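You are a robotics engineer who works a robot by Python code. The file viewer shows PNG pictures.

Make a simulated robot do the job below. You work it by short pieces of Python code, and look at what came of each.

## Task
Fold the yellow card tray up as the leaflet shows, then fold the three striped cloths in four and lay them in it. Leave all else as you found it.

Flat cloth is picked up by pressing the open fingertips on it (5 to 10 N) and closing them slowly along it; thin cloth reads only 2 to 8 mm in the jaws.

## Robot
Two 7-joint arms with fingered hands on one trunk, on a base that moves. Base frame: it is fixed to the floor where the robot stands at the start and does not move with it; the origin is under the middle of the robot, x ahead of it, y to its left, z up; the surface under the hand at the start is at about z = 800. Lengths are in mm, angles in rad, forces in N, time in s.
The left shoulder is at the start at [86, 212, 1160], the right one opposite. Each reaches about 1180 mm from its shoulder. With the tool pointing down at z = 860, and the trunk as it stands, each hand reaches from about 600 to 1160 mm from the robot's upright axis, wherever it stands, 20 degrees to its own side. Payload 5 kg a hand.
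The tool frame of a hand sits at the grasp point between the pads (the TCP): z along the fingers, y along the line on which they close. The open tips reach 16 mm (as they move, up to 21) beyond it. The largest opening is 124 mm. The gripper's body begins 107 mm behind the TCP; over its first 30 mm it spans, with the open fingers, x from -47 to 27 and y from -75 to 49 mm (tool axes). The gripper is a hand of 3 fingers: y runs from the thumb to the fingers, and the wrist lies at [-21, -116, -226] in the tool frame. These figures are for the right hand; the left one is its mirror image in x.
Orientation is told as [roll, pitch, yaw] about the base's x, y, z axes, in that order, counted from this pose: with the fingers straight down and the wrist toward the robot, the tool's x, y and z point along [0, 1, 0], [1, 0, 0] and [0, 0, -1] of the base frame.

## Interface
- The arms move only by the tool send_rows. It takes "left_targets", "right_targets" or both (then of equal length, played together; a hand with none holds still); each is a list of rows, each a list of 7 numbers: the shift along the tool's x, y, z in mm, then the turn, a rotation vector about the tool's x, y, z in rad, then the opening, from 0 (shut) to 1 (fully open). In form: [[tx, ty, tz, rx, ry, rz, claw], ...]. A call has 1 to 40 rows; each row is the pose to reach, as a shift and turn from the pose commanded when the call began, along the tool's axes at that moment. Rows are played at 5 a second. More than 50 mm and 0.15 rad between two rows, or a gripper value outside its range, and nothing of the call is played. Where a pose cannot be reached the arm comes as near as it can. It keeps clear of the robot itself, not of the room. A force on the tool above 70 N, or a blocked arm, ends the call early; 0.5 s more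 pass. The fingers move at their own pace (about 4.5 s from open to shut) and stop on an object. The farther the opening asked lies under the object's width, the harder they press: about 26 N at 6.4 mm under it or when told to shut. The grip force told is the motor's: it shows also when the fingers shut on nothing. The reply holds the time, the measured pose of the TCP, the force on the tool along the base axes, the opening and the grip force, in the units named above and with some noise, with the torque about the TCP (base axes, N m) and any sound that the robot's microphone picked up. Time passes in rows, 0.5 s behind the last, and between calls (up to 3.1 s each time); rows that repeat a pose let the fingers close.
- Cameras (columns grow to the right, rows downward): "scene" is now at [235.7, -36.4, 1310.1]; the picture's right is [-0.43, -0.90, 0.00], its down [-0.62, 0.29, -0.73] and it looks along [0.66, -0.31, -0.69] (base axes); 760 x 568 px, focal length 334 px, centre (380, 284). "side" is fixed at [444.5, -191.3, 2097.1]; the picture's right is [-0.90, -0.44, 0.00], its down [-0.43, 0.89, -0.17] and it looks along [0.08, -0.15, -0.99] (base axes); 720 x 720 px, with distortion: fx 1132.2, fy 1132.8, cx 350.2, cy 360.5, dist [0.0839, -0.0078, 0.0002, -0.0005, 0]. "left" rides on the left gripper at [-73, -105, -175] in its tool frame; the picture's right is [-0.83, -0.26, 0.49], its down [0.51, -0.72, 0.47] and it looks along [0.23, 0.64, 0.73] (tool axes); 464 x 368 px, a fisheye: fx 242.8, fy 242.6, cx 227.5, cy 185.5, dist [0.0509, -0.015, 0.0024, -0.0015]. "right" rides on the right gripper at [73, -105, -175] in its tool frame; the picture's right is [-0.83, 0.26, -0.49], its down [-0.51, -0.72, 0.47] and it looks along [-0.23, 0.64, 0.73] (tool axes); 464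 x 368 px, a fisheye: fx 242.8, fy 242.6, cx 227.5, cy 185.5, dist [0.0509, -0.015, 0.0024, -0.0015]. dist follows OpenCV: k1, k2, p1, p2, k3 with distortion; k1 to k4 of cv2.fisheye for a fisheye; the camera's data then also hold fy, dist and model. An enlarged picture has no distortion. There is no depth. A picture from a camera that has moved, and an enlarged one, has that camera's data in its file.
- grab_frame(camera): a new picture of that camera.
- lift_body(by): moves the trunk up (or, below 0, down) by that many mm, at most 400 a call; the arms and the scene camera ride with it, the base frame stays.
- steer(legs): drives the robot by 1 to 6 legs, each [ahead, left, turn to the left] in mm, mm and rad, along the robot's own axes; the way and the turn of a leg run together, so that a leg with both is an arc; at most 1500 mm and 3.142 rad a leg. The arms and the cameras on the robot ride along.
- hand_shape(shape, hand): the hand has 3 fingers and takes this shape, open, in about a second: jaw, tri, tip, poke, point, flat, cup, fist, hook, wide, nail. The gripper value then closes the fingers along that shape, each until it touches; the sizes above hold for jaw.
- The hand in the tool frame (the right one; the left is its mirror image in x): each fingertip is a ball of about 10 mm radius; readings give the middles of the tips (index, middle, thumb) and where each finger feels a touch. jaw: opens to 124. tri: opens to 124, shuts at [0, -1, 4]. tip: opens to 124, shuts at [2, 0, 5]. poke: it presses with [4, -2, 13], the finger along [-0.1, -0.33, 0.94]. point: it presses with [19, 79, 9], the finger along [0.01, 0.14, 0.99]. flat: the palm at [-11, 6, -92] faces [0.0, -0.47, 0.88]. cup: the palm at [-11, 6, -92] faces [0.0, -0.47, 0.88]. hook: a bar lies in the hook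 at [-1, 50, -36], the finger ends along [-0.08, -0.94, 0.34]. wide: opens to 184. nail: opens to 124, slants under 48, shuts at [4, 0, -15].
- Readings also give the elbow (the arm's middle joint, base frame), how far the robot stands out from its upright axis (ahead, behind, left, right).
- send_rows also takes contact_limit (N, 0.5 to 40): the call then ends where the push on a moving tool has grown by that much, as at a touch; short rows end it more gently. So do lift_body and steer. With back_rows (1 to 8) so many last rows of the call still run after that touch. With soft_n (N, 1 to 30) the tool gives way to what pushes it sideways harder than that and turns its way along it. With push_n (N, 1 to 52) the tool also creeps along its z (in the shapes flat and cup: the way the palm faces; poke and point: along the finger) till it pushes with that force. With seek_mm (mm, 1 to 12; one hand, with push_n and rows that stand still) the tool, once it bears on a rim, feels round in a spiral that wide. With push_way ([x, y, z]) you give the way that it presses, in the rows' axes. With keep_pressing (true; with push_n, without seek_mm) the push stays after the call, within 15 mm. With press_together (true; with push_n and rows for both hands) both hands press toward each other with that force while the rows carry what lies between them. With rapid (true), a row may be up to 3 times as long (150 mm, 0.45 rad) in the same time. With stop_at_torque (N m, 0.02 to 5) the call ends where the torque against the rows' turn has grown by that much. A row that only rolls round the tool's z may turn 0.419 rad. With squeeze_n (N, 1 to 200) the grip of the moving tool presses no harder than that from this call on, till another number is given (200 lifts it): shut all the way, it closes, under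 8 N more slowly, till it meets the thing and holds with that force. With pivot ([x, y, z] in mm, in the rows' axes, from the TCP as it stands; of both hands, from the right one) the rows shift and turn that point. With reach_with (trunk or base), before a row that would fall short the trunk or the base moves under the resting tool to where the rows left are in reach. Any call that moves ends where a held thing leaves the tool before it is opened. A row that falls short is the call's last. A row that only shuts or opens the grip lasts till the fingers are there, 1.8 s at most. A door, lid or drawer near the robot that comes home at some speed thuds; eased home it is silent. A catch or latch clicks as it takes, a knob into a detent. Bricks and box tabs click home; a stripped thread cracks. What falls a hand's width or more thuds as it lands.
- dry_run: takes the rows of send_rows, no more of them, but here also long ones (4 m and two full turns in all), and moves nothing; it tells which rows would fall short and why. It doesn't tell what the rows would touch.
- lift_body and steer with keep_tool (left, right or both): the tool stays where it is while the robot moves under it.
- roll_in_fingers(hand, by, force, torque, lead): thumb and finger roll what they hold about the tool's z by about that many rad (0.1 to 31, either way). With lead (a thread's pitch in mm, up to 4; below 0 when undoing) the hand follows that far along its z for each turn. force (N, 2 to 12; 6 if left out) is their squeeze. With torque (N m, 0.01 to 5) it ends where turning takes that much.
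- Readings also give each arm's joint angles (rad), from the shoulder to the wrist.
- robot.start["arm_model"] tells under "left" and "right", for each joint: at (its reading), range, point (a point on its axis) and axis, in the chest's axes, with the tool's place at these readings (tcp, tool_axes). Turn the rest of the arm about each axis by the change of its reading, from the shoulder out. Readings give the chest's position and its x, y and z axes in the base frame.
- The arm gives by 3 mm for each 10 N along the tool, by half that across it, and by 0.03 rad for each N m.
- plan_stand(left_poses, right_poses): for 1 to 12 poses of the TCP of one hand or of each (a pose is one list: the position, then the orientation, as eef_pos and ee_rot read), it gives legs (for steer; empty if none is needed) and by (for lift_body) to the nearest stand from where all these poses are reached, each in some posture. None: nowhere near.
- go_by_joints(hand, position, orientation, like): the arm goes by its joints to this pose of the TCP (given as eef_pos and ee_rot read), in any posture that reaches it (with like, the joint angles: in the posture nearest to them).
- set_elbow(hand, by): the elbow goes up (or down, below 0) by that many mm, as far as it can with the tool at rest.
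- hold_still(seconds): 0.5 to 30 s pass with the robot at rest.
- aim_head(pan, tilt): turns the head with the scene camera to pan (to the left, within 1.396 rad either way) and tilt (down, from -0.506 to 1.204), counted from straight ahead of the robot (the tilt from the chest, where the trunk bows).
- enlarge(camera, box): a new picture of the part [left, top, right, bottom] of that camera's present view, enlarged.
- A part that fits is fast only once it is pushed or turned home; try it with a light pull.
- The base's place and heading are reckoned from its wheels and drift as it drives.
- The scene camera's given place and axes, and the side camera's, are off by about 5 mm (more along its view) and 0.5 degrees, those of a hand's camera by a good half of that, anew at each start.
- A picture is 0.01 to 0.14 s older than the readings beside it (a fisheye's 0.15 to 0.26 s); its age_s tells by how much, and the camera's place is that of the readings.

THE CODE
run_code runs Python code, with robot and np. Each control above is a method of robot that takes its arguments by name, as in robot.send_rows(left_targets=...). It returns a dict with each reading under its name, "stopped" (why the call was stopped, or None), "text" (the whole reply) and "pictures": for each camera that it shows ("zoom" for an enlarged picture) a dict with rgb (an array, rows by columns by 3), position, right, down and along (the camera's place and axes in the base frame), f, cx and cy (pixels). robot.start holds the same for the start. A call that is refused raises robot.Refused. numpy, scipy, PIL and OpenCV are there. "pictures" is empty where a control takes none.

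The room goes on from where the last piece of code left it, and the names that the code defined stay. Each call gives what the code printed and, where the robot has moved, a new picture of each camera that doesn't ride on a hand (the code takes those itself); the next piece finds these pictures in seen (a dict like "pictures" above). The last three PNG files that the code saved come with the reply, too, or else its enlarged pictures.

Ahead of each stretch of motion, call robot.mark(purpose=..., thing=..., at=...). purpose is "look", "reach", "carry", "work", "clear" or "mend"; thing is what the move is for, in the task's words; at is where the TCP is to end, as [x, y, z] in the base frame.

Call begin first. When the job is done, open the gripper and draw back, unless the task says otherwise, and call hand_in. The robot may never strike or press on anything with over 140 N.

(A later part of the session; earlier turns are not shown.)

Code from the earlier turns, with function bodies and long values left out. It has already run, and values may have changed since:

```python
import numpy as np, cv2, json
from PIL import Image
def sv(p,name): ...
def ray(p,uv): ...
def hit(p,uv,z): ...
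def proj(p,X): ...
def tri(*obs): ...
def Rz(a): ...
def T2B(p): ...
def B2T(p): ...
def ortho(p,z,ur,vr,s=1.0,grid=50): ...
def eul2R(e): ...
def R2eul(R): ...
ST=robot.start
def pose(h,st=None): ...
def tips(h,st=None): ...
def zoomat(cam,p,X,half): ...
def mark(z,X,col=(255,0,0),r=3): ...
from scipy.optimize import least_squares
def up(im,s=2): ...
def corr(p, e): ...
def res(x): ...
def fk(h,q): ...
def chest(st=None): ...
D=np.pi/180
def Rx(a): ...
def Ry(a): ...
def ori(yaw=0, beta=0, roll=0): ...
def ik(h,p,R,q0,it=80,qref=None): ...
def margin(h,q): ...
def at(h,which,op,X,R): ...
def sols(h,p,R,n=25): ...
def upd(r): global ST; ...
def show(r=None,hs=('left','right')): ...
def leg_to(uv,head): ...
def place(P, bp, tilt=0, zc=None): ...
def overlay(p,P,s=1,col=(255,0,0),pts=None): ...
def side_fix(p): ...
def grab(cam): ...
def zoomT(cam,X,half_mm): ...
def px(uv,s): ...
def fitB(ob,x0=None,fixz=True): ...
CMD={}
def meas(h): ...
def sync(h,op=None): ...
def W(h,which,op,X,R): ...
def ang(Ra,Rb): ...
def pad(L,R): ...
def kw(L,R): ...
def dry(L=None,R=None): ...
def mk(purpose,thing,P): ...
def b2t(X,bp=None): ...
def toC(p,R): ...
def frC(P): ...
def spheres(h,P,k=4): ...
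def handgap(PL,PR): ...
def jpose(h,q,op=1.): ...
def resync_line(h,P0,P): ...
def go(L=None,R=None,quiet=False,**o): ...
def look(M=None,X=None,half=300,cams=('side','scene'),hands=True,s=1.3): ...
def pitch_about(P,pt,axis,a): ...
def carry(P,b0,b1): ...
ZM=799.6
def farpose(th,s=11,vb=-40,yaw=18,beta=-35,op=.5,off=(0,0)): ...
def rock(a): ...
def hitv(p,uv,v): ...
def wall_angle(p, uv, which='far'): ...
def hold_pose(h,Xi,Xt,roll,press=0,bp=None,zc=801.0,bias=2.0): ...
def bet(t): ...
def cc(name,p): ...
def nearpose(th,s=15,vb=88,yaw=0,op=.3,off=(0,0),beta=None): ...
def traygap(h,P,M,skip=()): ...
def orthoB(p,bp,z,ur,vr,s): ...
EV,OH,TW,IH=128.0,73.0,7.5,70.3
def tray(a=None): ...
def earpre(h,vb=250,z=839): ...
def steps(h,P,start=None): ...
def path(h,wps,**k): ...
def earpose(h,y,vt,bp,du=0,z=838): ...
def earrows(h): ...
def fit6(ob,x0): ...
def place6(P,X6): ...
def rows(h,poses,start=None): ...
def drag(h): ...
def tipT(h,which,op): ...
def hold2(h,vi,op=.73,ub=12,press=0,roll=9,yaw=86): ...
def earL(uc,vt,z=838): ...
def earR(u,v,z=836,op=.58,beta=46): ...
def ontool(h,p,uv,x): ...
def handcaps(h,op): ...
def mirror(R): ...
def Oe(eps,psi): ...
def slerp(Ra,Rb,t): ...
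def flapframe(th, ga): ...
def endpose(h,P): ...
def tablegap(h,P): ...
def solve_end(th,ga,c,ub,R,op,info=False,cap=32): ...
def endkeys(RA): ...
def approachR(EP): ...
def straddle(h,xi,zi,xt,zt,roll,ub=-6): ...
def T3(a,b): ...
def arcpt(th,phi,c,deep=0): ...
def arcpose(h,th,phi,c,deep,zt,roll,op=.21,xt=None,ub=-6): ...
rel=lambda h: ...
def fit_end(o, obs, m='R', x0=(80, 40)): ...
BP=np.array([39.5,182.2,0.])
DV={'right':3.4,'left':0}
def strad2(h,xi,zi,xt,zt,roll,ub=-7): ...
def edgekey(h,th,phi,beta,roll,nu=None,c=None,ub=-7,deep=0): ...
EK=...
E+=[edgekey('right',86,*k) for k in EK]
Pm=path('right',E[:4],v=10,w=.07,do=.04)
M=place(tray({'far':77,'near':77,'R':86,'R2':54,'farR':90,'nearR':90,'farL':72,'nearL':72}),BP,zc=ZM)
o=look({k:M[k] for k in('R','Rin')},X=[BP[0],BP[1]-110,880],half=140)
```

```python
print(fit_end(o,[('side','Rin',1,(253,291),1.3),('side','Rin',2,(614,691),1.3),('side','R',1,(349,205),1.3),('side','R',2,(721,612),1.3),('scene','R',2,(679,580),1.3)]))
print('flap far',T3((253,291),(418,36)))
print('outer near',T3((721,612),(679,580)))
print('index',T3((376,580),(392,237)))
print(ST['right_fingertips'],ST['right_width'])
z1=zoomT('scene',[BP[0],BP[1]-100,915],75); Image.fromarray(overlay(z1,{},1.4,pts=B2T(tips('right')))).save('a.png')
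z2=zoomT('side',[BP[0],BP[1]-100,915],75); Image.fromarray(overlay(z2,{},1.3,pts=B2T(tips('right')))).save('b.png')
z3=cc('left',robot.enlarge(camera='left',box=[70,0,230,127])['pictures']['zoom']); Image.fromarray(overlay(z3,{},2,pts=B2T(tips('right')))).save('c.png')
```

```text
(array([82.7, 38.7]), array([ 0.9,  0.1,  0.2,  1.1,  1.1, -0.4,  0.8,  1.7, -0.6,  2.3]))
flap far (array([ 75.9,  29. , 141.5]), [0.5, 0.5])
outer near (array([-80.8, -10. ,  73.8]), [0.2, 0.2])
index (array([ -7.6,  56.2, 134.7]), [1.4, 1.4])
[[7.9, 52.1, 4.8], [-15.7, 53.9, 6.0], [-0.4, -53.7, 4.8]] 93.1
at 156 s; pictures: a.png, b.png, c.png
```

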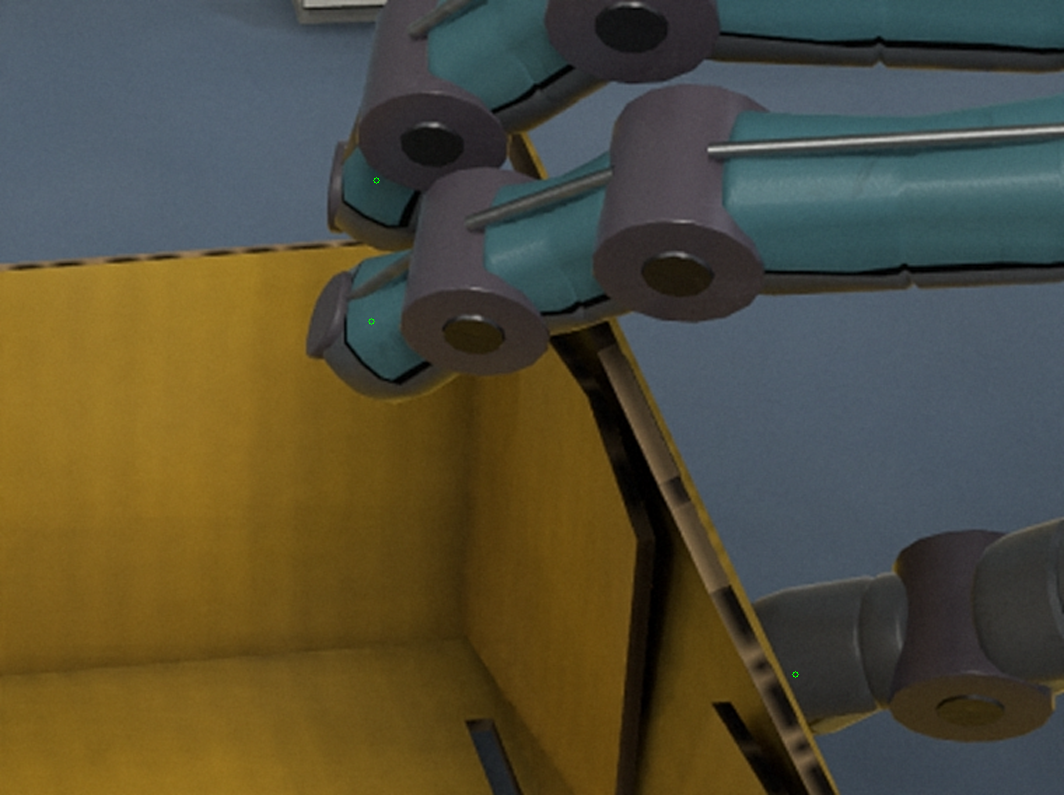

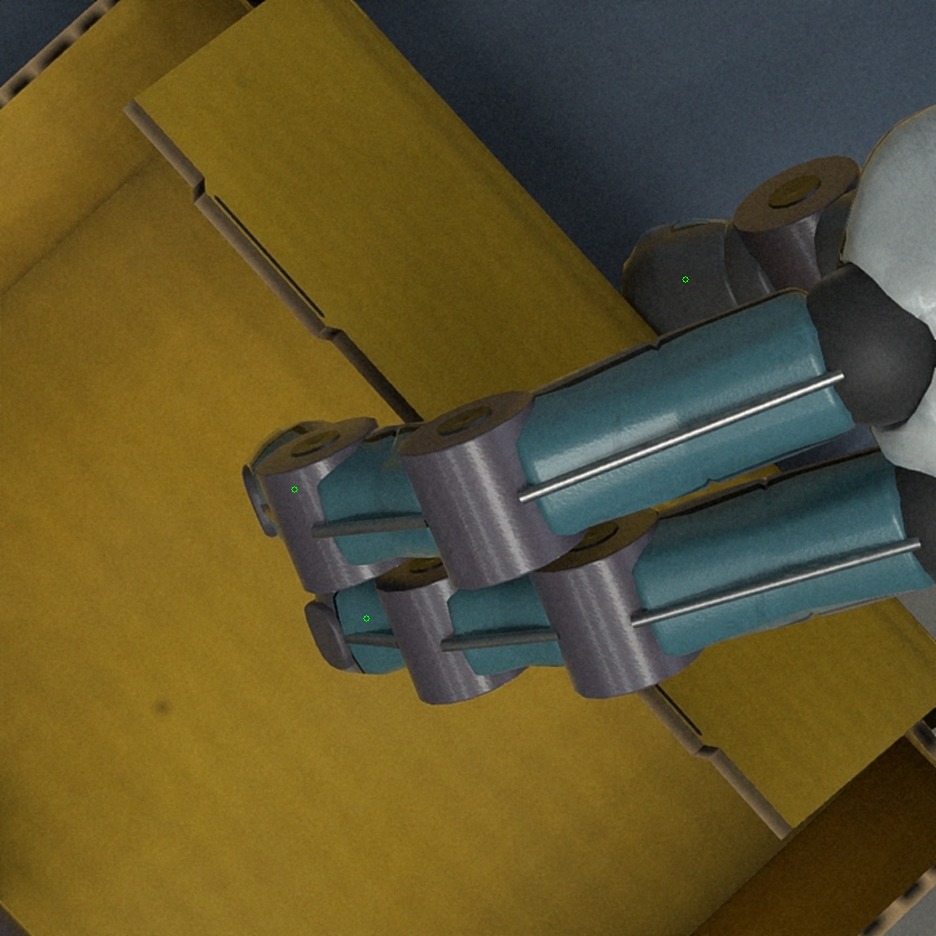

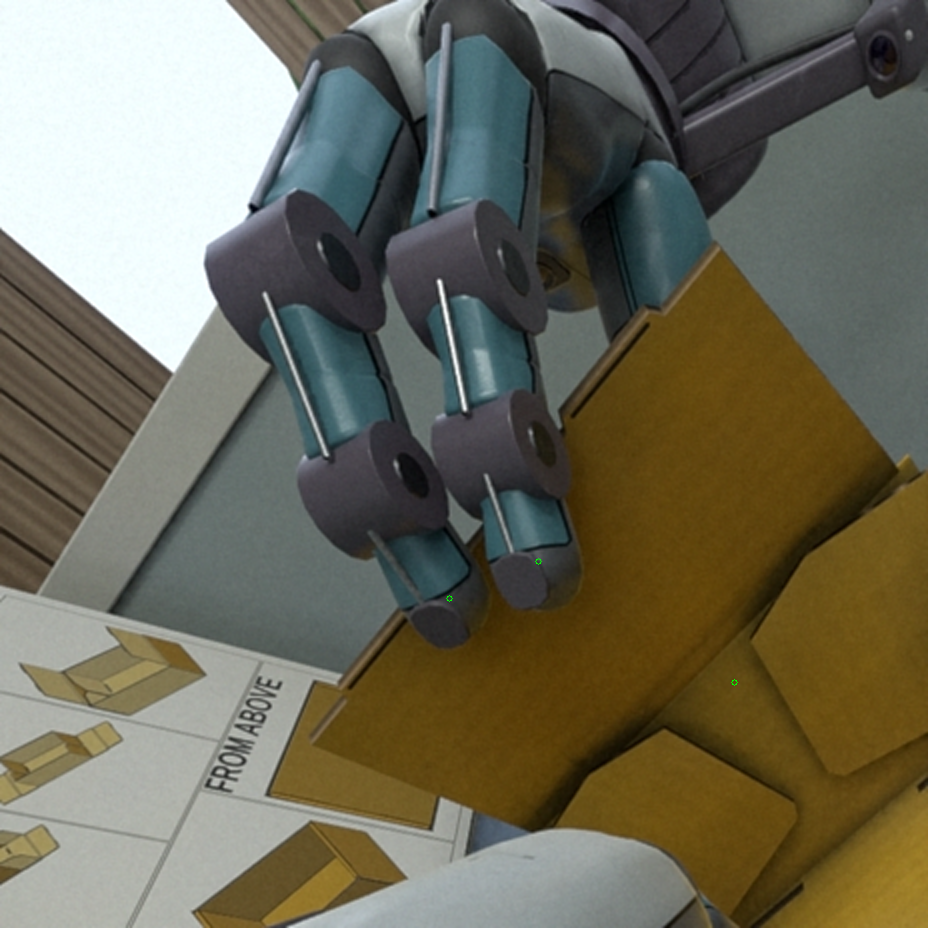

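```python
DV['right']=0.8
def strad2(h,xi,zi,xt,zt,roll,ub=-8):
    dx,dz=xi-xt,zi-zt; L=np.hypot(dx,dz); ex,ez=dx/L,dz/L; op=max(0,(L-21)/131)
    return straddle(h,xi-DV[h]-4.2*op*ex,zi+.5-4.2*op*ez,xt-DV[h]+4.8*op*ex,zt+.5+4.8*op*ez,roll,ub)
def edgekey(h,th,phi,roll,nu=None,c=None,L=None,beta=None,ub=-8,deep=0,lift=0):
    o2,d,n=flapframe(th,phi-th); o2=np.array([o2[1]+EV,o2[2]-ZM]); d=d[1:]; n=n[1:]
    X=o2+d*IH+(10.5+lift)*np.array([np.sin(nu*D),np.cos(nu*D)]) if c is None else o2+d*c+n*(11.5-deep)
    zt=40
    for _ in range(5):
        xt=-11.5/np.sin(th*D)-min(zt,75)/np.tan(th*D); zt=X[1]-((X[0]-xt)*np.tan(beta*D) if L is None else np.sqrt(L*L-(X[0]-xt)**2))
    print(phi,'index',X.round(1),'thumb %.1f %.1f'%(xt,zt))
    return strad2(h,X[0],X[1],xt,zt,roll,ub)
L0=21+131*CMD['right'][2]
E=[strad2('right',51,148,-16,67,-25),edgekey('right',89,127.7,-25,nu=22,L=L0,lift=3),edgekey('right',89,133,-25,nu=22,L=L0),edgekey('right',88.5,142,-24,nu=27,L=L0),edgekey('right',88,154,-22,nu=35,L=L0)]
E=[(p,R,CMD['right'][2]) for p,R,_ in E]
Pm=path('right',E,v=6,w=.05); print(len(Pm))
mk('work','right inner flap of the tray',Pm); r=go(R=Pm)
print(rel('right'))
M=place(tray({'far':77,'near':77,'R':88,'R2':66,'farR':90,'nearR':90,'farL':72,'nearL':72}),BP,zc=ZM)
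o=look({k:M[k] for k in('R','Rin')},X=[BP[0],BP[1]-110,880],half=140)
```

```text
127.7 index [ 49.1 148.2] thumb -12.6 63.1
133 index [ 53.3 141.1] thumb -12.5 59.1
142 index [ 61.5 132.4] thumb -13.0 58.1
154 index [ 70.5 118.8] thumb -13.4 55.4
12
t 158.7 stopped None
  left T [ 55.4 249.  818.2] rpy [  7.3  -1.1 -86.6] F [ 1.   2.5 20.1] w 61.8 g 0.0 elb [-267.  639.  876.]
  right T [ 37.4  79.3 893.7] rpy [-22.4 -39.3  90.3] F [-0.5 -1.4  4.8] w 79.5 g 0.0 elb [-436. -308.  931.]
   > left_touch: [[-14.3, 42.6, 15.8], -, [-4.4, -47.2, 14.8]]
   > right_touch: [[8.2, 42.8, -1.9], [-16.2, 43.2, 5.1], [2.9, -43.7, 9.5]]
   > right joints allow a turn about the tool's z of: [0.698, -2.269]
[[ -9.   67.8 118.2]
 [ 13.9  63.  128.4]
 [ -1.2 -12.4  59.7]]
at 159 s; pictures: scene, side, a.png, b.png, c.png
```

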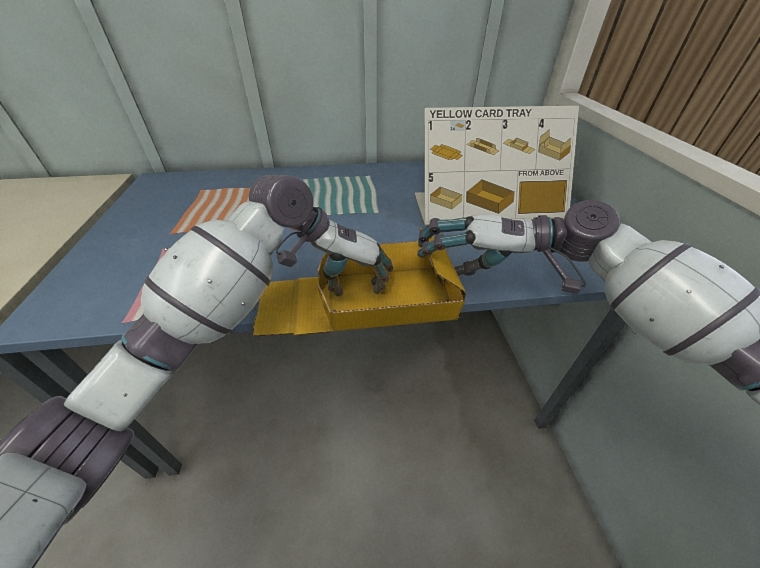

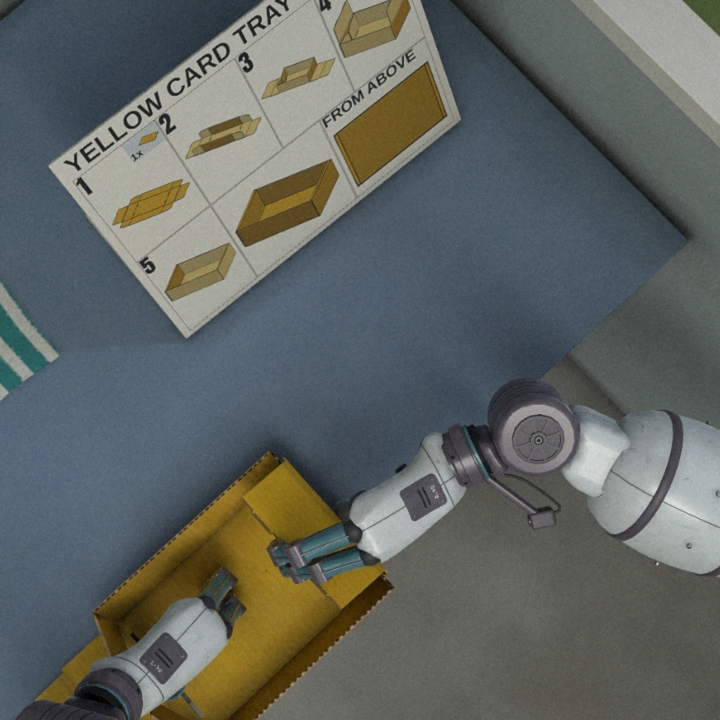

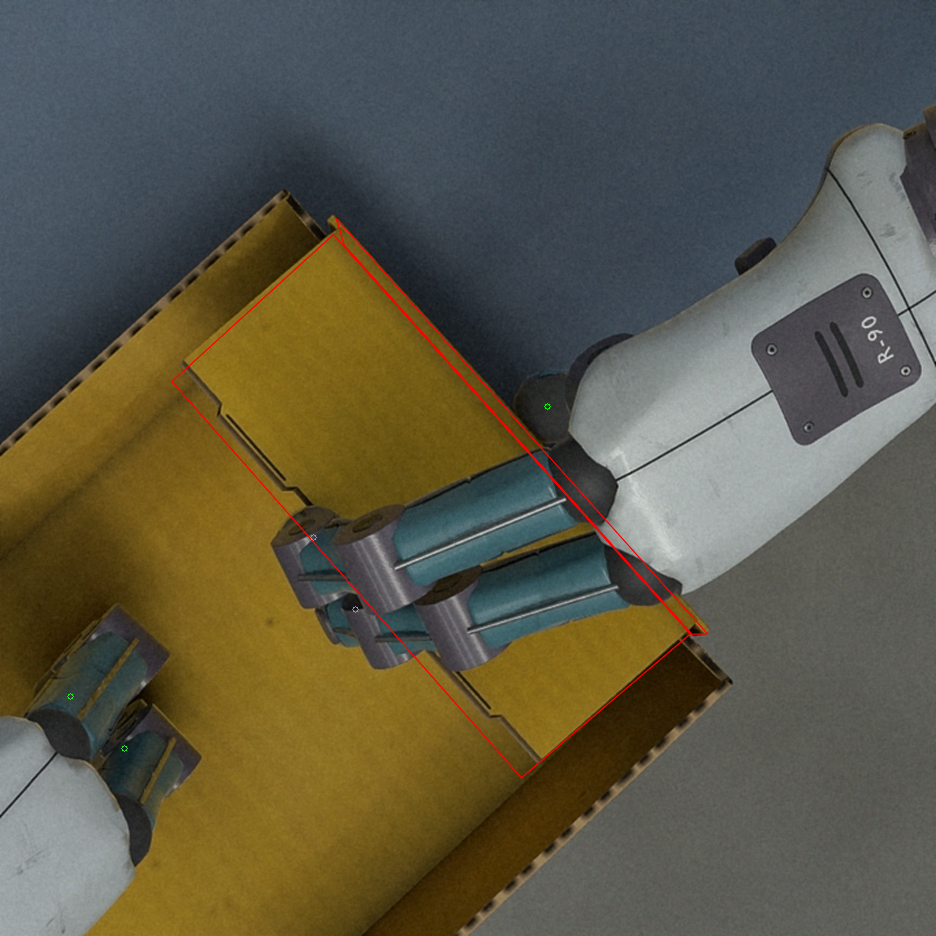

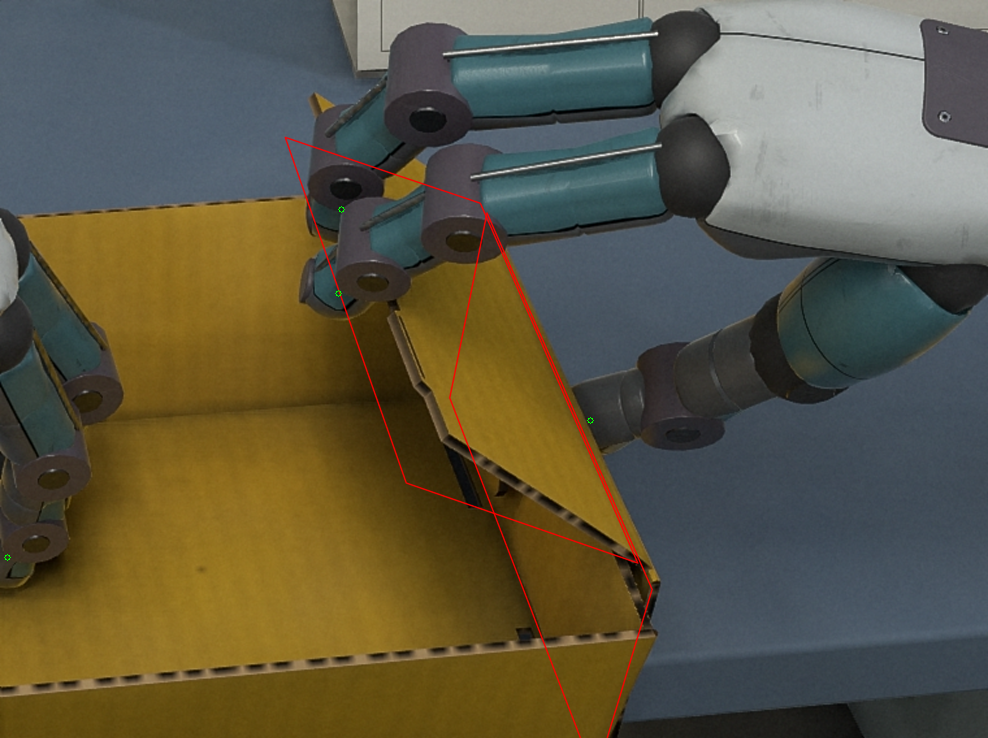

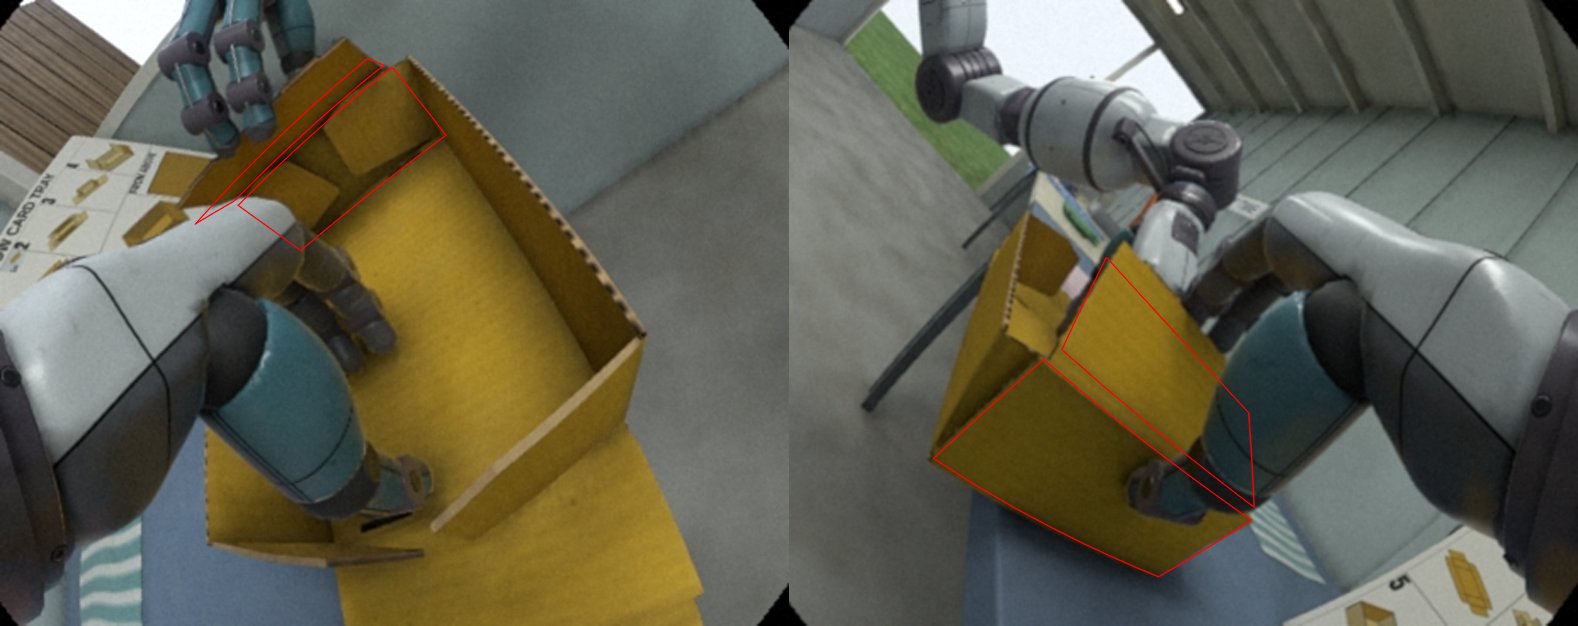

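```python
print(ST['right_fingertips'],ST['right_width'],CMD['right'][2]*124)
print(fit_end(o,[('side','Rin',1,(183,365),1.3),('side','Rin',2,(538,763),1.3),('side','R',1,(331,219),1.3),('side','R',2,(707,631),1.3),('scene','R',2,(658,585),1.3),('scene','Rin',2,(443,440),1.3),('scene','Rin',1,(312,95),1.3)]))
def fingercaps(op):
    C={n:(a,b,r) for n,a,b,r in handcaps('right',op)}
    return C
def gap2(P,th,phi,pre):
    # gap of a finger to the flap, in the end's own frame (right end); returns gap, c, part
    o2,d,n=flapframe(th,phi-th); X,rr,N=spheres('right',P,9); k=np.array([s.startswith(pre) for s in N]); X,rr,N=X[k],rr[k]+.4,np.array(N)[k]
    Y=X-o2; a=Y@d; b=Y@n; g=np.hypot(np.maximum(0,np.maximum(a-IH,-a-7)),np.maximum(0,np.abs(b)-1.5))-rr; i=g.argmin()
    return g[i],a[i],b[i],N[i]
def notch(th,phi,yaw,beta,roll,c=None,um=12,slack=.5,deep=0,xt_off=0):
    R=ori(yaw,beta,roll); o2,d,n=flapframe(th,phi-th)
    def mkp(x):
        op=x[2]; return (o2+d*x[0]+n*x[1]+[um,0,0]-R@tipT('right','middle',op),R,op)
    def f(x):
        P=mkp(x); t=P[0]+R@tipT('right','thumb',x[2])-[0,-EV,ZM]; wn=np.array([0,-np.sin(th*D),-np.cos(th*D)])
        return [gap2(P,th,phi,'middle')[0]+deep,(gap2(P,th,phi,'index')[0]-slack) if c is None else x[0]-c,t@wn-11.5-xt_off]
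    s=least_squares(f,[76 if c is None else c,9,.55]); P=mkp(s.x)
    q=lambda w:(P[0]+R@tipT('right',w,P[2])-[0,-EV,ZM]).round(1)
    print(phi,'mid c,n',s.x[:2].round(1),'op %.3f'%s.x[2],'idx',np.round(gap2(P,th,phi,'index')[:3],1),'| index',q('index'),'middle',q('middle'),'thumb',q('thumb'),'res',np.abs(s.fun).max().round(2))
    return P
NK=[notch(88,144,90,39.3,-22.4),notch(87.5,155,84,35,-22),notch(87,168,77,29.5,-22),notch(87,181,70,23.5,-22),notch(87,194,65,17.5,-22),notch(87,207,64,12,-21,c=66),notch(87,220,68,8,-19,c=58),notch(87,233,75,4,-16,c=48),notch(87,246,82,1,-13,c=39)]
```

```text
[[9.4, 48.4, 5.3], [-15.9, 51.0, 3.8], [0.5, -50.8, 2.9]] 79.5 79.70665503941942
(array([88.4, 54.3]), array([ 1.2, -1. ,  0.6, -0.5,  1.1,  0.2, -0.4,  1. , -2.2,  1. , -0.4,  0.7,  0.5,  1.4]))
144 mid c,n [80.2 -0.1] op 0.692 idx [ 0.3 80.2 -2.6] | index [-10.4  71.  119.2] middle [ 12.   65.7 126.7] thumb [ -2.8 -13.4  55.8] res 0.22
155 mid c,n [77.7  7.7] op 0.688 idx [ 0.5 80.5  2.1] | index [ -9.8  74.9 111.4] middle [ 12.   67.9 119.2] thumb [-11.5 -13.9  54.8] res 0.0
168 mid c,n [73.9 10.5] op 0.696 idx [ 0.5 80.4  2.8] | index [-9.  79.6 96.3] middle [ 12.   70.8 104.5] thumb [-22.8 -14.   47.9] res 0.0
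181 mid c,n [69.8 11.2] op 0.697 idx [ 0.5 79.9  4.9] | index [-8.1 81.9 79.7] middle [12.  71.4 88.3] thumb [-34.7 -13.7  41.4] res 0.0
194 mid c,n [66.6 11.2] op 0.678 idx [ 0.5 79.7  5.4] | index [-7.5 80.6 63.6] middle [12.  69.3 72.4] thumb [-42.9 -13.4  36.6] res 0.0
207 mid c,n [66.  11.2] op 0.633 idx [ 2.  79.7  8.5] | index [-7.8 77.3 48.4] middle [12.  66.4 57. ] thumb [-43.4 -13.2  32.1] res 0.0
220 mid c,n [58.  11.2] op 0.483 idx [-0.2 70.1 11. ] | index [-9.  63.7 39.7] middle [12.  54.5 47.5] thumb [-31.6 -13.2  32.5] res 0.0
233 mid c,n [48.  11.2] op 0.324 idx [ 0.9 57.  12.1] | index [-10.4  47.2  37.2] middle [12.  41.1 43.9] thumb [-18.4 -13.4  36.5] res 0.0
246 mid c,n [39.  11.2] op 0.202 idx [ 0.7 45.3 11.9] | index [-11.4  32.7  38.1] middle [12.  29.6 43.6] thumb [ -9.6 -13.6  40.5] res 0.0
at 159 s; pictures: none, as the robot has not moved
```

```python
def adj(P,op=None,dv=-2.0): return endpose('right',(P[0]+[0,dv,0],P[1],P[2] if op is None else op))
op=CMD['right'][2]
E=[adj(P,op) for P in NK[1:5]]
for P in E: print(handgap(CMD['left'],P),tablegap('right',P))
Pm=path('right',E,v=6,w=.05); print(len(Pm)); 
mk('work','right inner flap of the tray',Pm); r=go(R=Pm)
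print(rel('right'))
M=place(tray({'far':77,'near':77,'R':86,'R2':108,'farR':90,'nearR':90,'farL':72,'nearL':72}),BP,zc=ZM)
o=look({k:M[k] for k in('R','Rin','far','near')},X=[BP[0],BP[1]-100,860],half=140)
```

```text
(np.float64(64.8), 'middle0', 'index2') (47.4, 'thumb3')
(np.float64(55.9), 'middle0', 'index2') (40.5, 'thumb3')
(np.float64(48.3), 'middle0', 'index2') (33.8, 'thumb3')
(np.float64(44.6), 'middle0', 'index2') (28.3, 'thumb3')
14
t 161.9 stopped None
  left T [ 54.6 247.8 818.2] rpy [  7.3  -0.8 -86.6] F [-0.9  0.1 19.3] w 62.1 g 0.0 elb [-266.  638.  876.]
  right T [ 16.8  84.5 858.7] rpy [-22.8 -17.1  66.4] F [ 0.9 -1.5  6.8] w 78.9 g 3.5 elb [-440. -346. 1008.]
   > left_touch: [[-13.6, 43.8, 16.4], -, [-5.0, -47.7, 15.3]]
   > right_touch: [[2.1, 38.6, -4.2], [-18.6, 48.5, 5.1], [-0.7, -43.1, 2.9]]
   > right joints allow a turn about the tool's z of: [2.967, -3.665]
[[-10.5  72.3  63.6]
 [ 12.6  72.4  76.1]
 [-36.4 -16.3  43.8]]
at 162 s; pictures: scene, side, a.png, b.png, c.png
```

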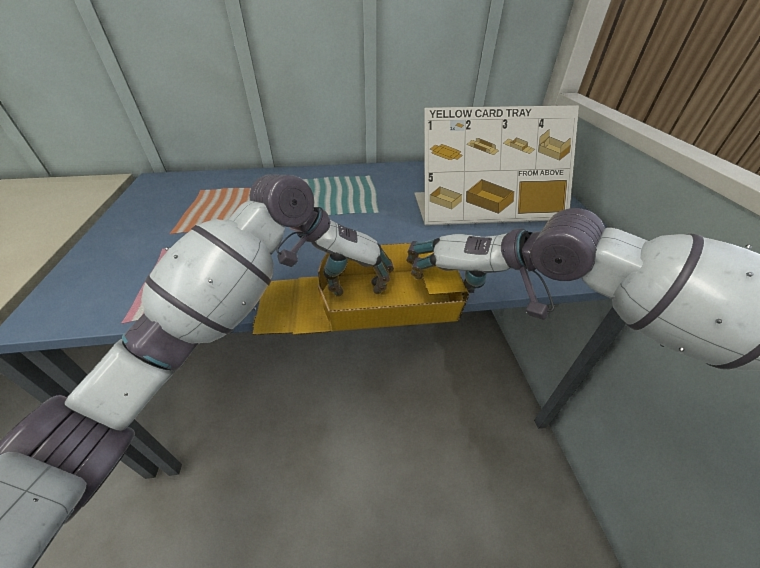

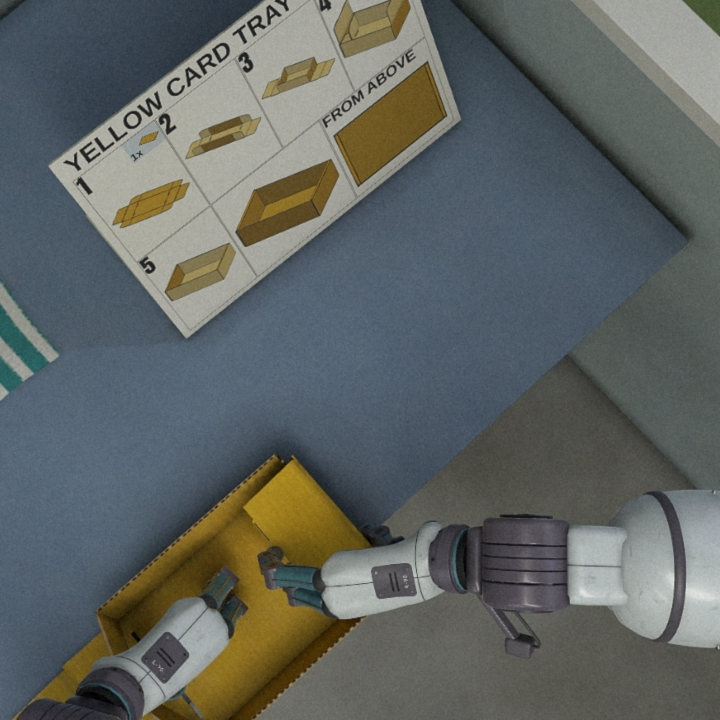

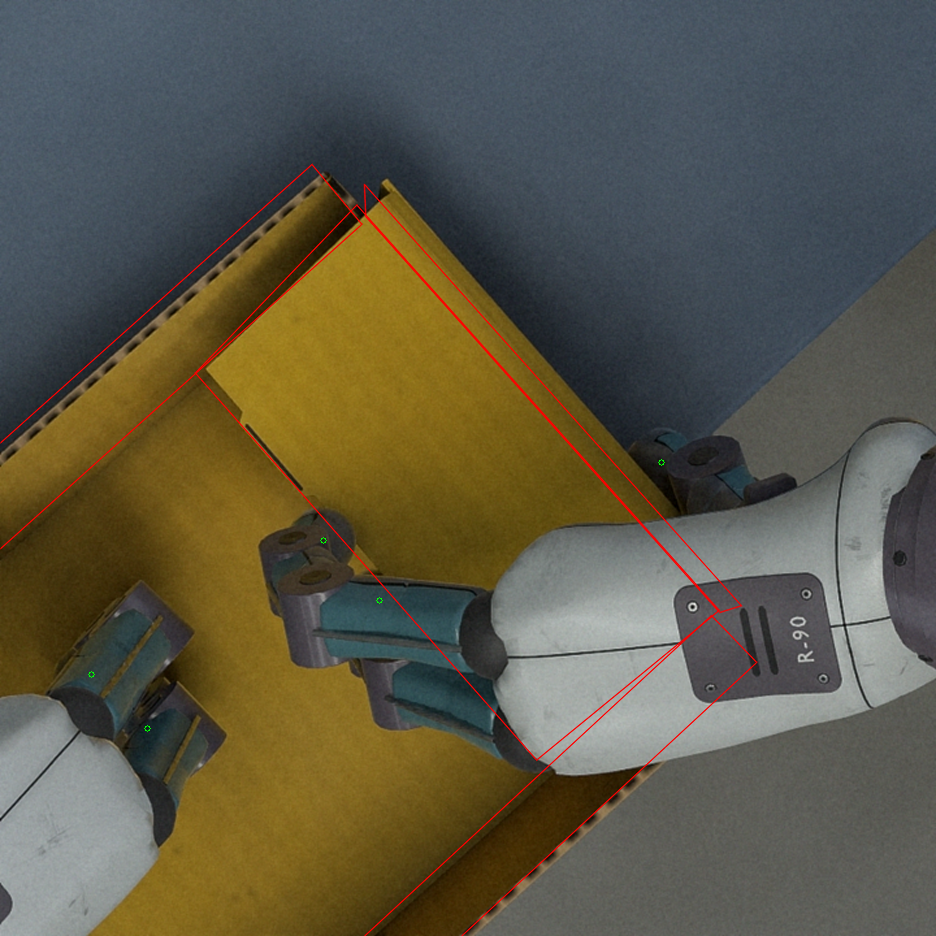

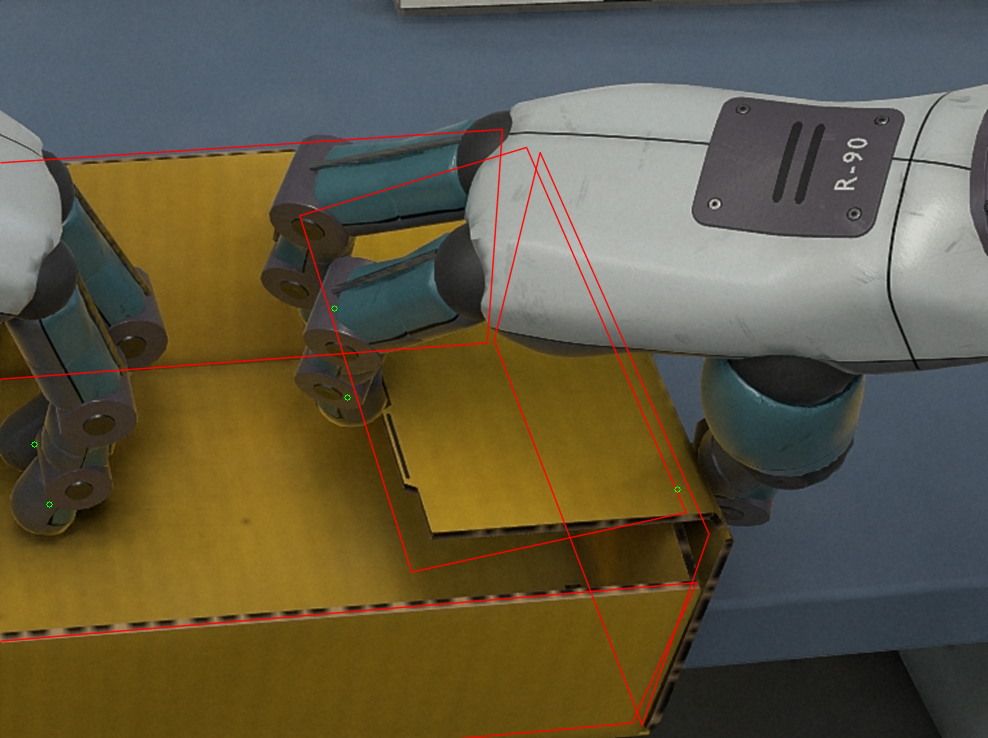

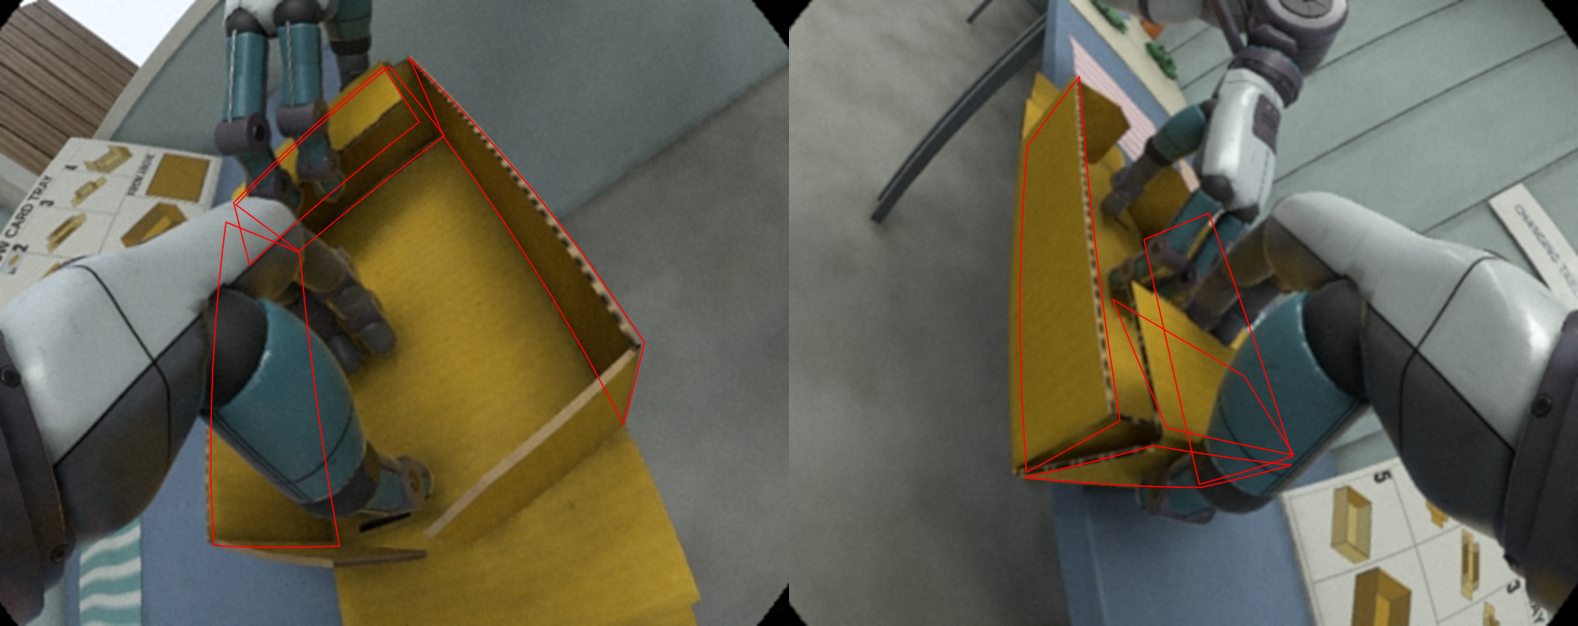

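```python
def fit_all(o,obs,free,base):
    names=['u','v','yaw']+list(free); x0=np.r_[BP[0],BP[1],BP[2]/D,[base[k] for k in free]]
    def f(x):
        a=dict(base); a.update(zip(free,x[3:])); M=place(tray(a),[x[0],x[1],x[2]*D],zc=ZM); r=[]
        for c,k,i,uv,s in obs:
            p=o[c]; X=T2B(M[k][i]); r+=list((proj(p,X)[0]-np.ravel(px(uv,s)))*np.linalg.norm(X-p['position'])/p['f'])
        return np.r_[r,(x[:3]-x0[:3])*[.1,.1,.6]]
    s_=least_squares(f,x0); print(dict(zip(names,s_.x.round(1).tolist())),s_.fun.round(1)); return s_.x
x=fit_all(o,[('side','Rin',1,(206,368),1.3),('side','R',1,(387,182),1.3),('scene','Rin',2,(432,535),1.3),('scene','R',2,(730,540),1.3),('scene','R',3,(650,731),1.3),('scene','near',2,(696,585),1.3),('side','far',2,(327,177),1.3)],['R','R2','far','near'],{'R':84,'R2':101,'far':79,'near':79})
print(ST['right_fingertips'])
```

```text
{'u': 36.9, 'v': 181.5, 'yaw': -0.2, 'R': 82.7, 'R2': 98.8, 'far': 79.3, 'near': 78.6} [ 0.2  0.2 -0.7 -0.6  0.2 -0.  -0.1  0.5 -1.1  0.6  0.9 -0.3  0.2 -0.2 -0.3 -0.1 -0.1]
[[8.5, 42.8, 5.6], [-14.6, 55.4, 5.3], [-5.4, -50.5, 2.8]]
at 162 s; pictures: none, as the robot has not moved
```

```python
BP=np.array([36.9,181.5,-0.2*D])
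def strad3(h,xi,zi,op,th,roll,yaw=90,ub=-8,xt_off=0,L=None):
    # index ball at (xi,zi), thumb on the outer wall at angle th; nominal tips
    def mkp(b):
        R=ori(yaw,b,roll); return (np.array([ub,-EV+xi-DV[h],ZM+zi])-R@tipT('right','index',op),R,op)
    wn=np.array([0,-np.sin(th*D),-np.cos(th*D)])
    def f(x):
        P=mkp(x[0]); t=P[0]+P[1]@tipT('right','thumb',op)-[0,-EV-DV[h],ZM]; return [t@wn-11-xt_off]
    b=least_squares(f,[35.]).x[0]; P=mkp(b); t=P[0]+P[1]@tipT('right','thumb',op)-[0,-EV-DV[h],ZM]
    print('index',xi,zi,'beta %.1f'%b,'thumb',t.round(1),'op',round(op,3)); return endpose(h,P)
E=[strad3('right',80,84,.69,85,-22,72),strad3('right',78,110,.71,85,-22,80),strad3('right',67,134,.71,85,-23,86),strad3('right',52,147,.70,85,-24,88)]
for P in E: print(handgap(CMD['left'],P),tablegap('right',P))
Pm=path('right',E,v=11,w=.07); print(len(Pm)); 
mk('mend','right inner flap of the tray',Pm); r=go(R=Pm)
print(rel('right'),ST['right_fingertips'])
M=place(tray({'far':79,'near':79,'R':85,'R2':50}),BP,zc=ZM)
o=look({k:M[k] for k in('R','Rin','far','near')},X=[BP[0],BP[1]-100,880],half=140)
```

```text
index 80 84 beta 24.9 thumb [-30.8 -14.9  43.8] op 0.69
index 78 110 beta 31.3 thumb [-16.9 -16.1  57.8] op 0.71
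index 67 134 beta 41.6 thumb [ -6.3 -16.8  65.9] op 0.71
index 52 147 beta 52.4 thumb [ -2.9 -16.8  65.5] op 0.7
(np.float64(50.4), 'middle0', 'index2') (34.9, 'thumb3')
(np.float64(60.8), 'middle0', 'index2') (48.9, 'thumb3')
(np.float64(78.6), 'middle0', 'index2') (57.0, 'thumb3')
(np.float64(96.8), 'middle0', 'index2') (56.6, 'thumb3')
13
t 165.1 stopped None
  left T [ 55.  248.  818.4] rpy [  7.3  -0.9 -86.6] F [ 0.   0.7 20. ] w 62.1 g 0.0 elb [-266.  638.  876.]
  right T [ 33.1  66.1 910.4] rpy [-24.4 -52.3  88.1] F [-1.9 -1.1  0.5] w 85.5 g 0.1 elb [-467. -305.  907.]
   > left_touch: [[-13.9, 43.5, 15.5], -, [-4.9, -47.3, 16.5]]
   > right_touch: [-, -, [-1.6, -46.2, 10.5]]
   > right joints allow a turn about the tool's z of: [1.222, -2.094]
[[ -7.5  47.6 143. ]
 [ 12.8  42.9 153.3]
 [  0.9 -20.   67.1]] [[7.6, 46.8, 5.2], [-14.9, 52.5, 5.0], [-4.9, -54.4, 3.4]]
at 165 s; pictures: scene, side, a.png, b.png, c.png
```

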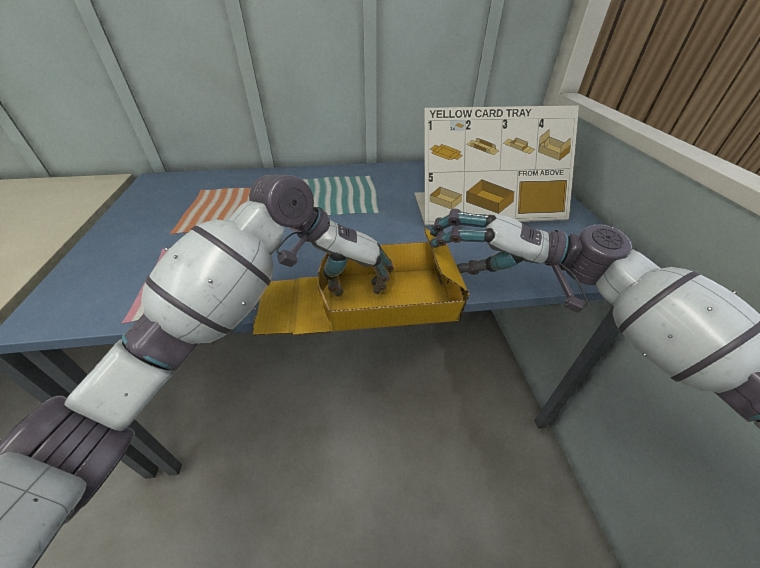

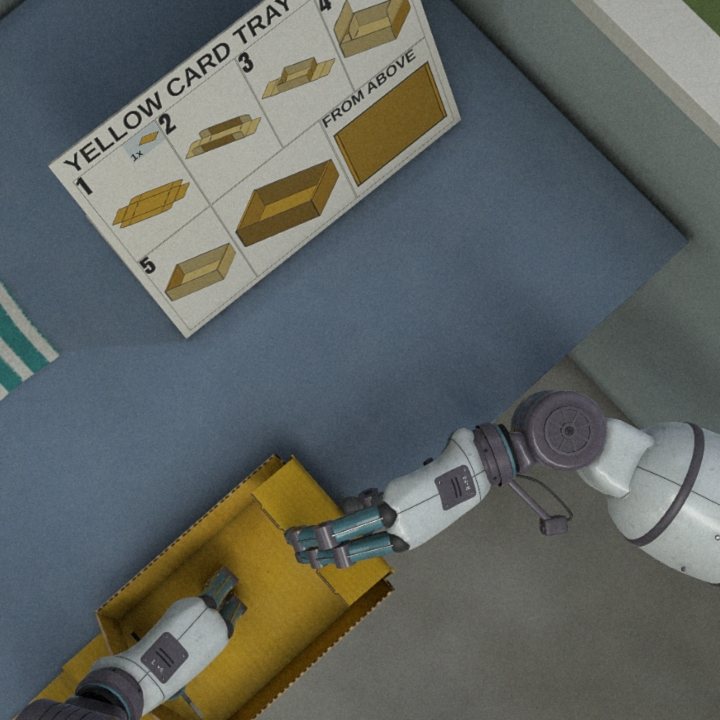

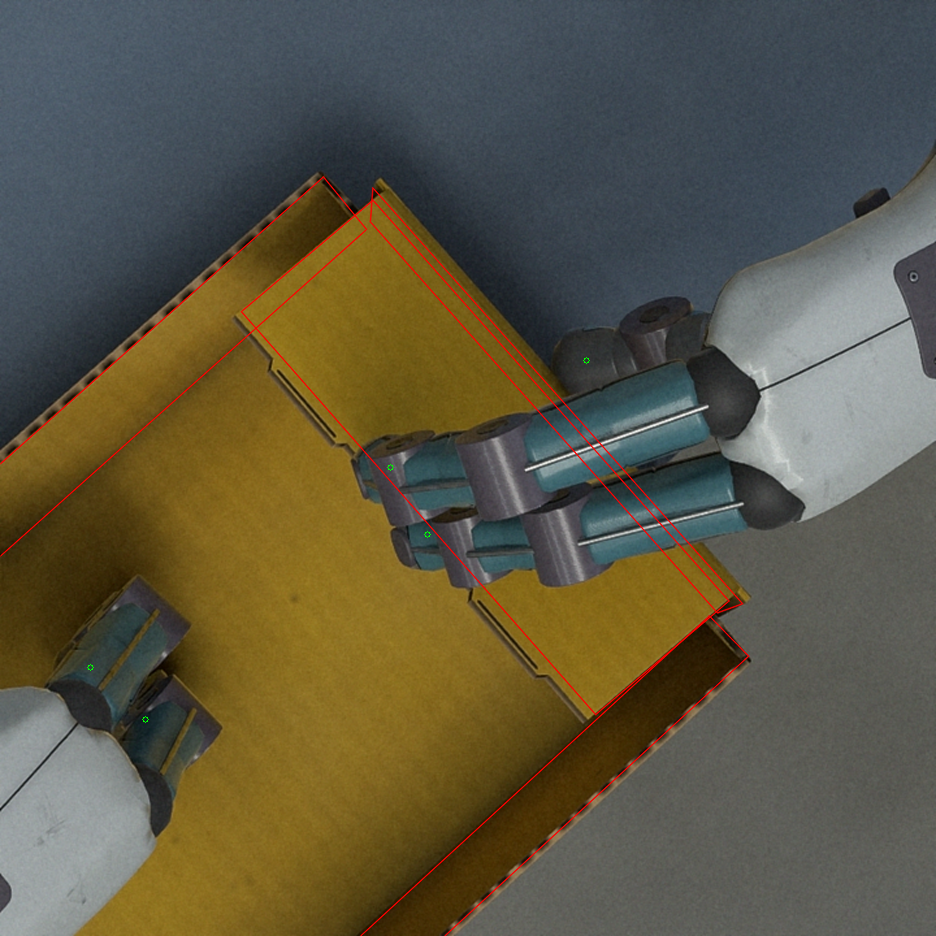

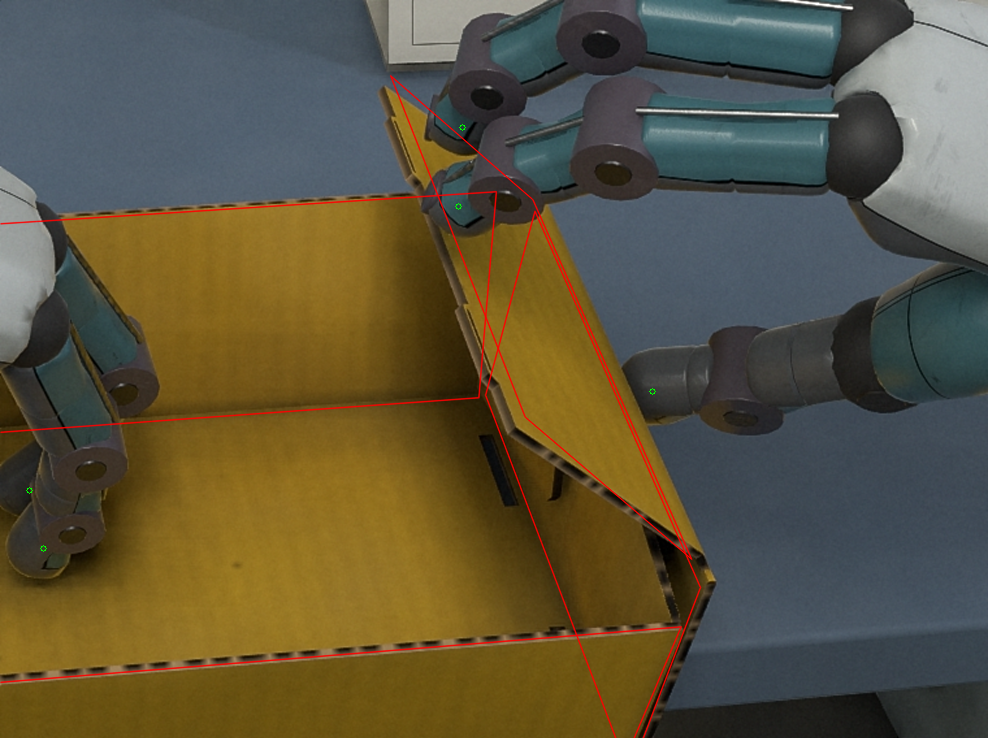

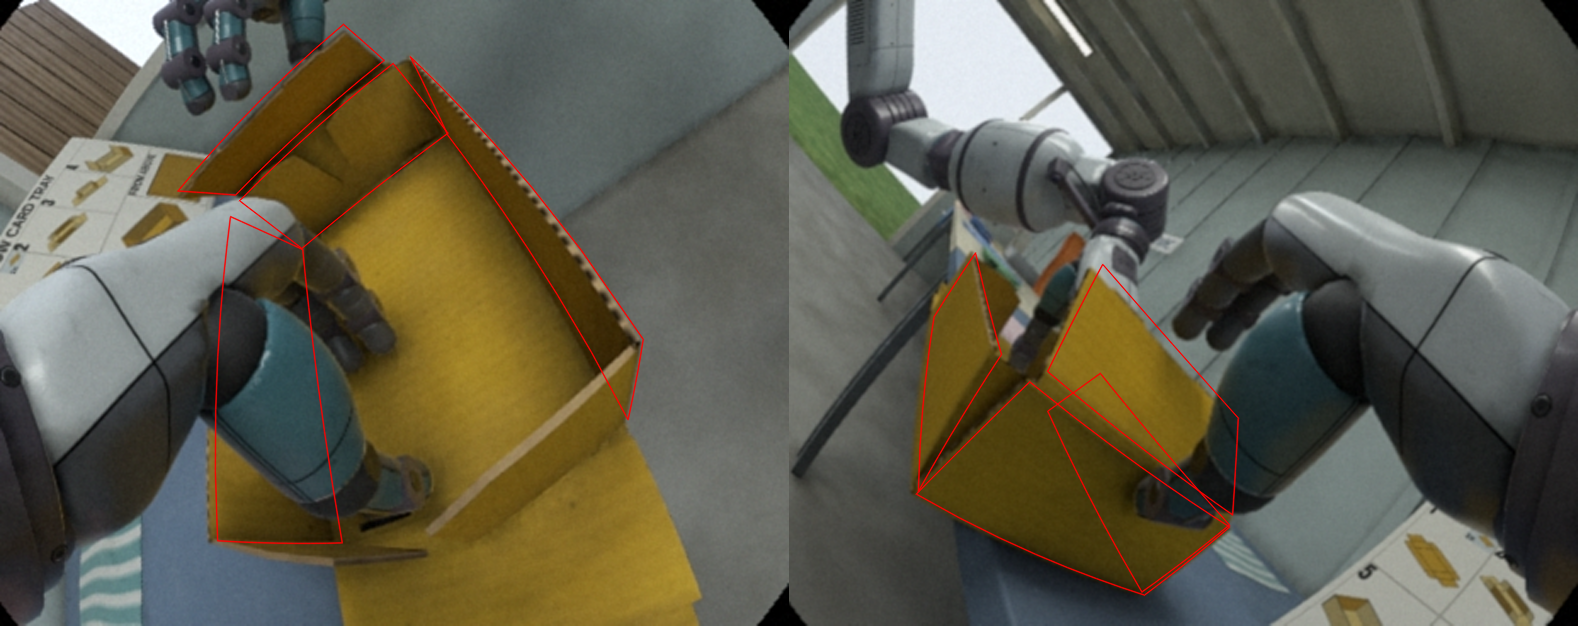

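```python
x=fit_all(o,[('side','Rin',1,(236,317),1.3),('side','Rin',2,(586,721),1.3),('side','R',1,(381,181),1.3),('side','R',2,(748,598),1.3),('scene','Rin',2,(511,432),1.3),('scene','Rin',1,(383,88),1.3),('scene','R',2,(713,584),1.3),('scene','near',2,(682,627),1.3),('side','far',2,(323,176),1.3),('side','near',2,(749,660),1.3)],['R','R2','far','near'],{'R':83,'R2':57,'far':79,'near':79})
print('index',T3((423,540),(458,210)), 'edge far',T3((236,317),(383,88)),'edge near',T3((586,721),(511,432)))
```

```text
{'u': 37.4, 'v': 181.4, 'yaw': -0.4, 'R': 83.0, 'R2': 57.5, 'far': 79.0, 'near': 78.3} [ 0.3 -0.3  0.6 -0.8 -0.5 -0.1 -0.1 -0.1  0.2  0.3 -0.3  0.9 -1.2  0.7 -0.4  0.6  0.2 -0.2  0.1 -0.6  0.1 -0.  -0.1]
index (array([ -8.1,  48.7, 142.5]), [0.9, 0.9]) edge far (array([ 75.3,  47.6, 125.3]), [0.3, 0.3]) edge near (array([-75.6,  49.2, 124.7]), [0.3, 0.3])
at 165 s; pictures: none, as the robot has not moved
```

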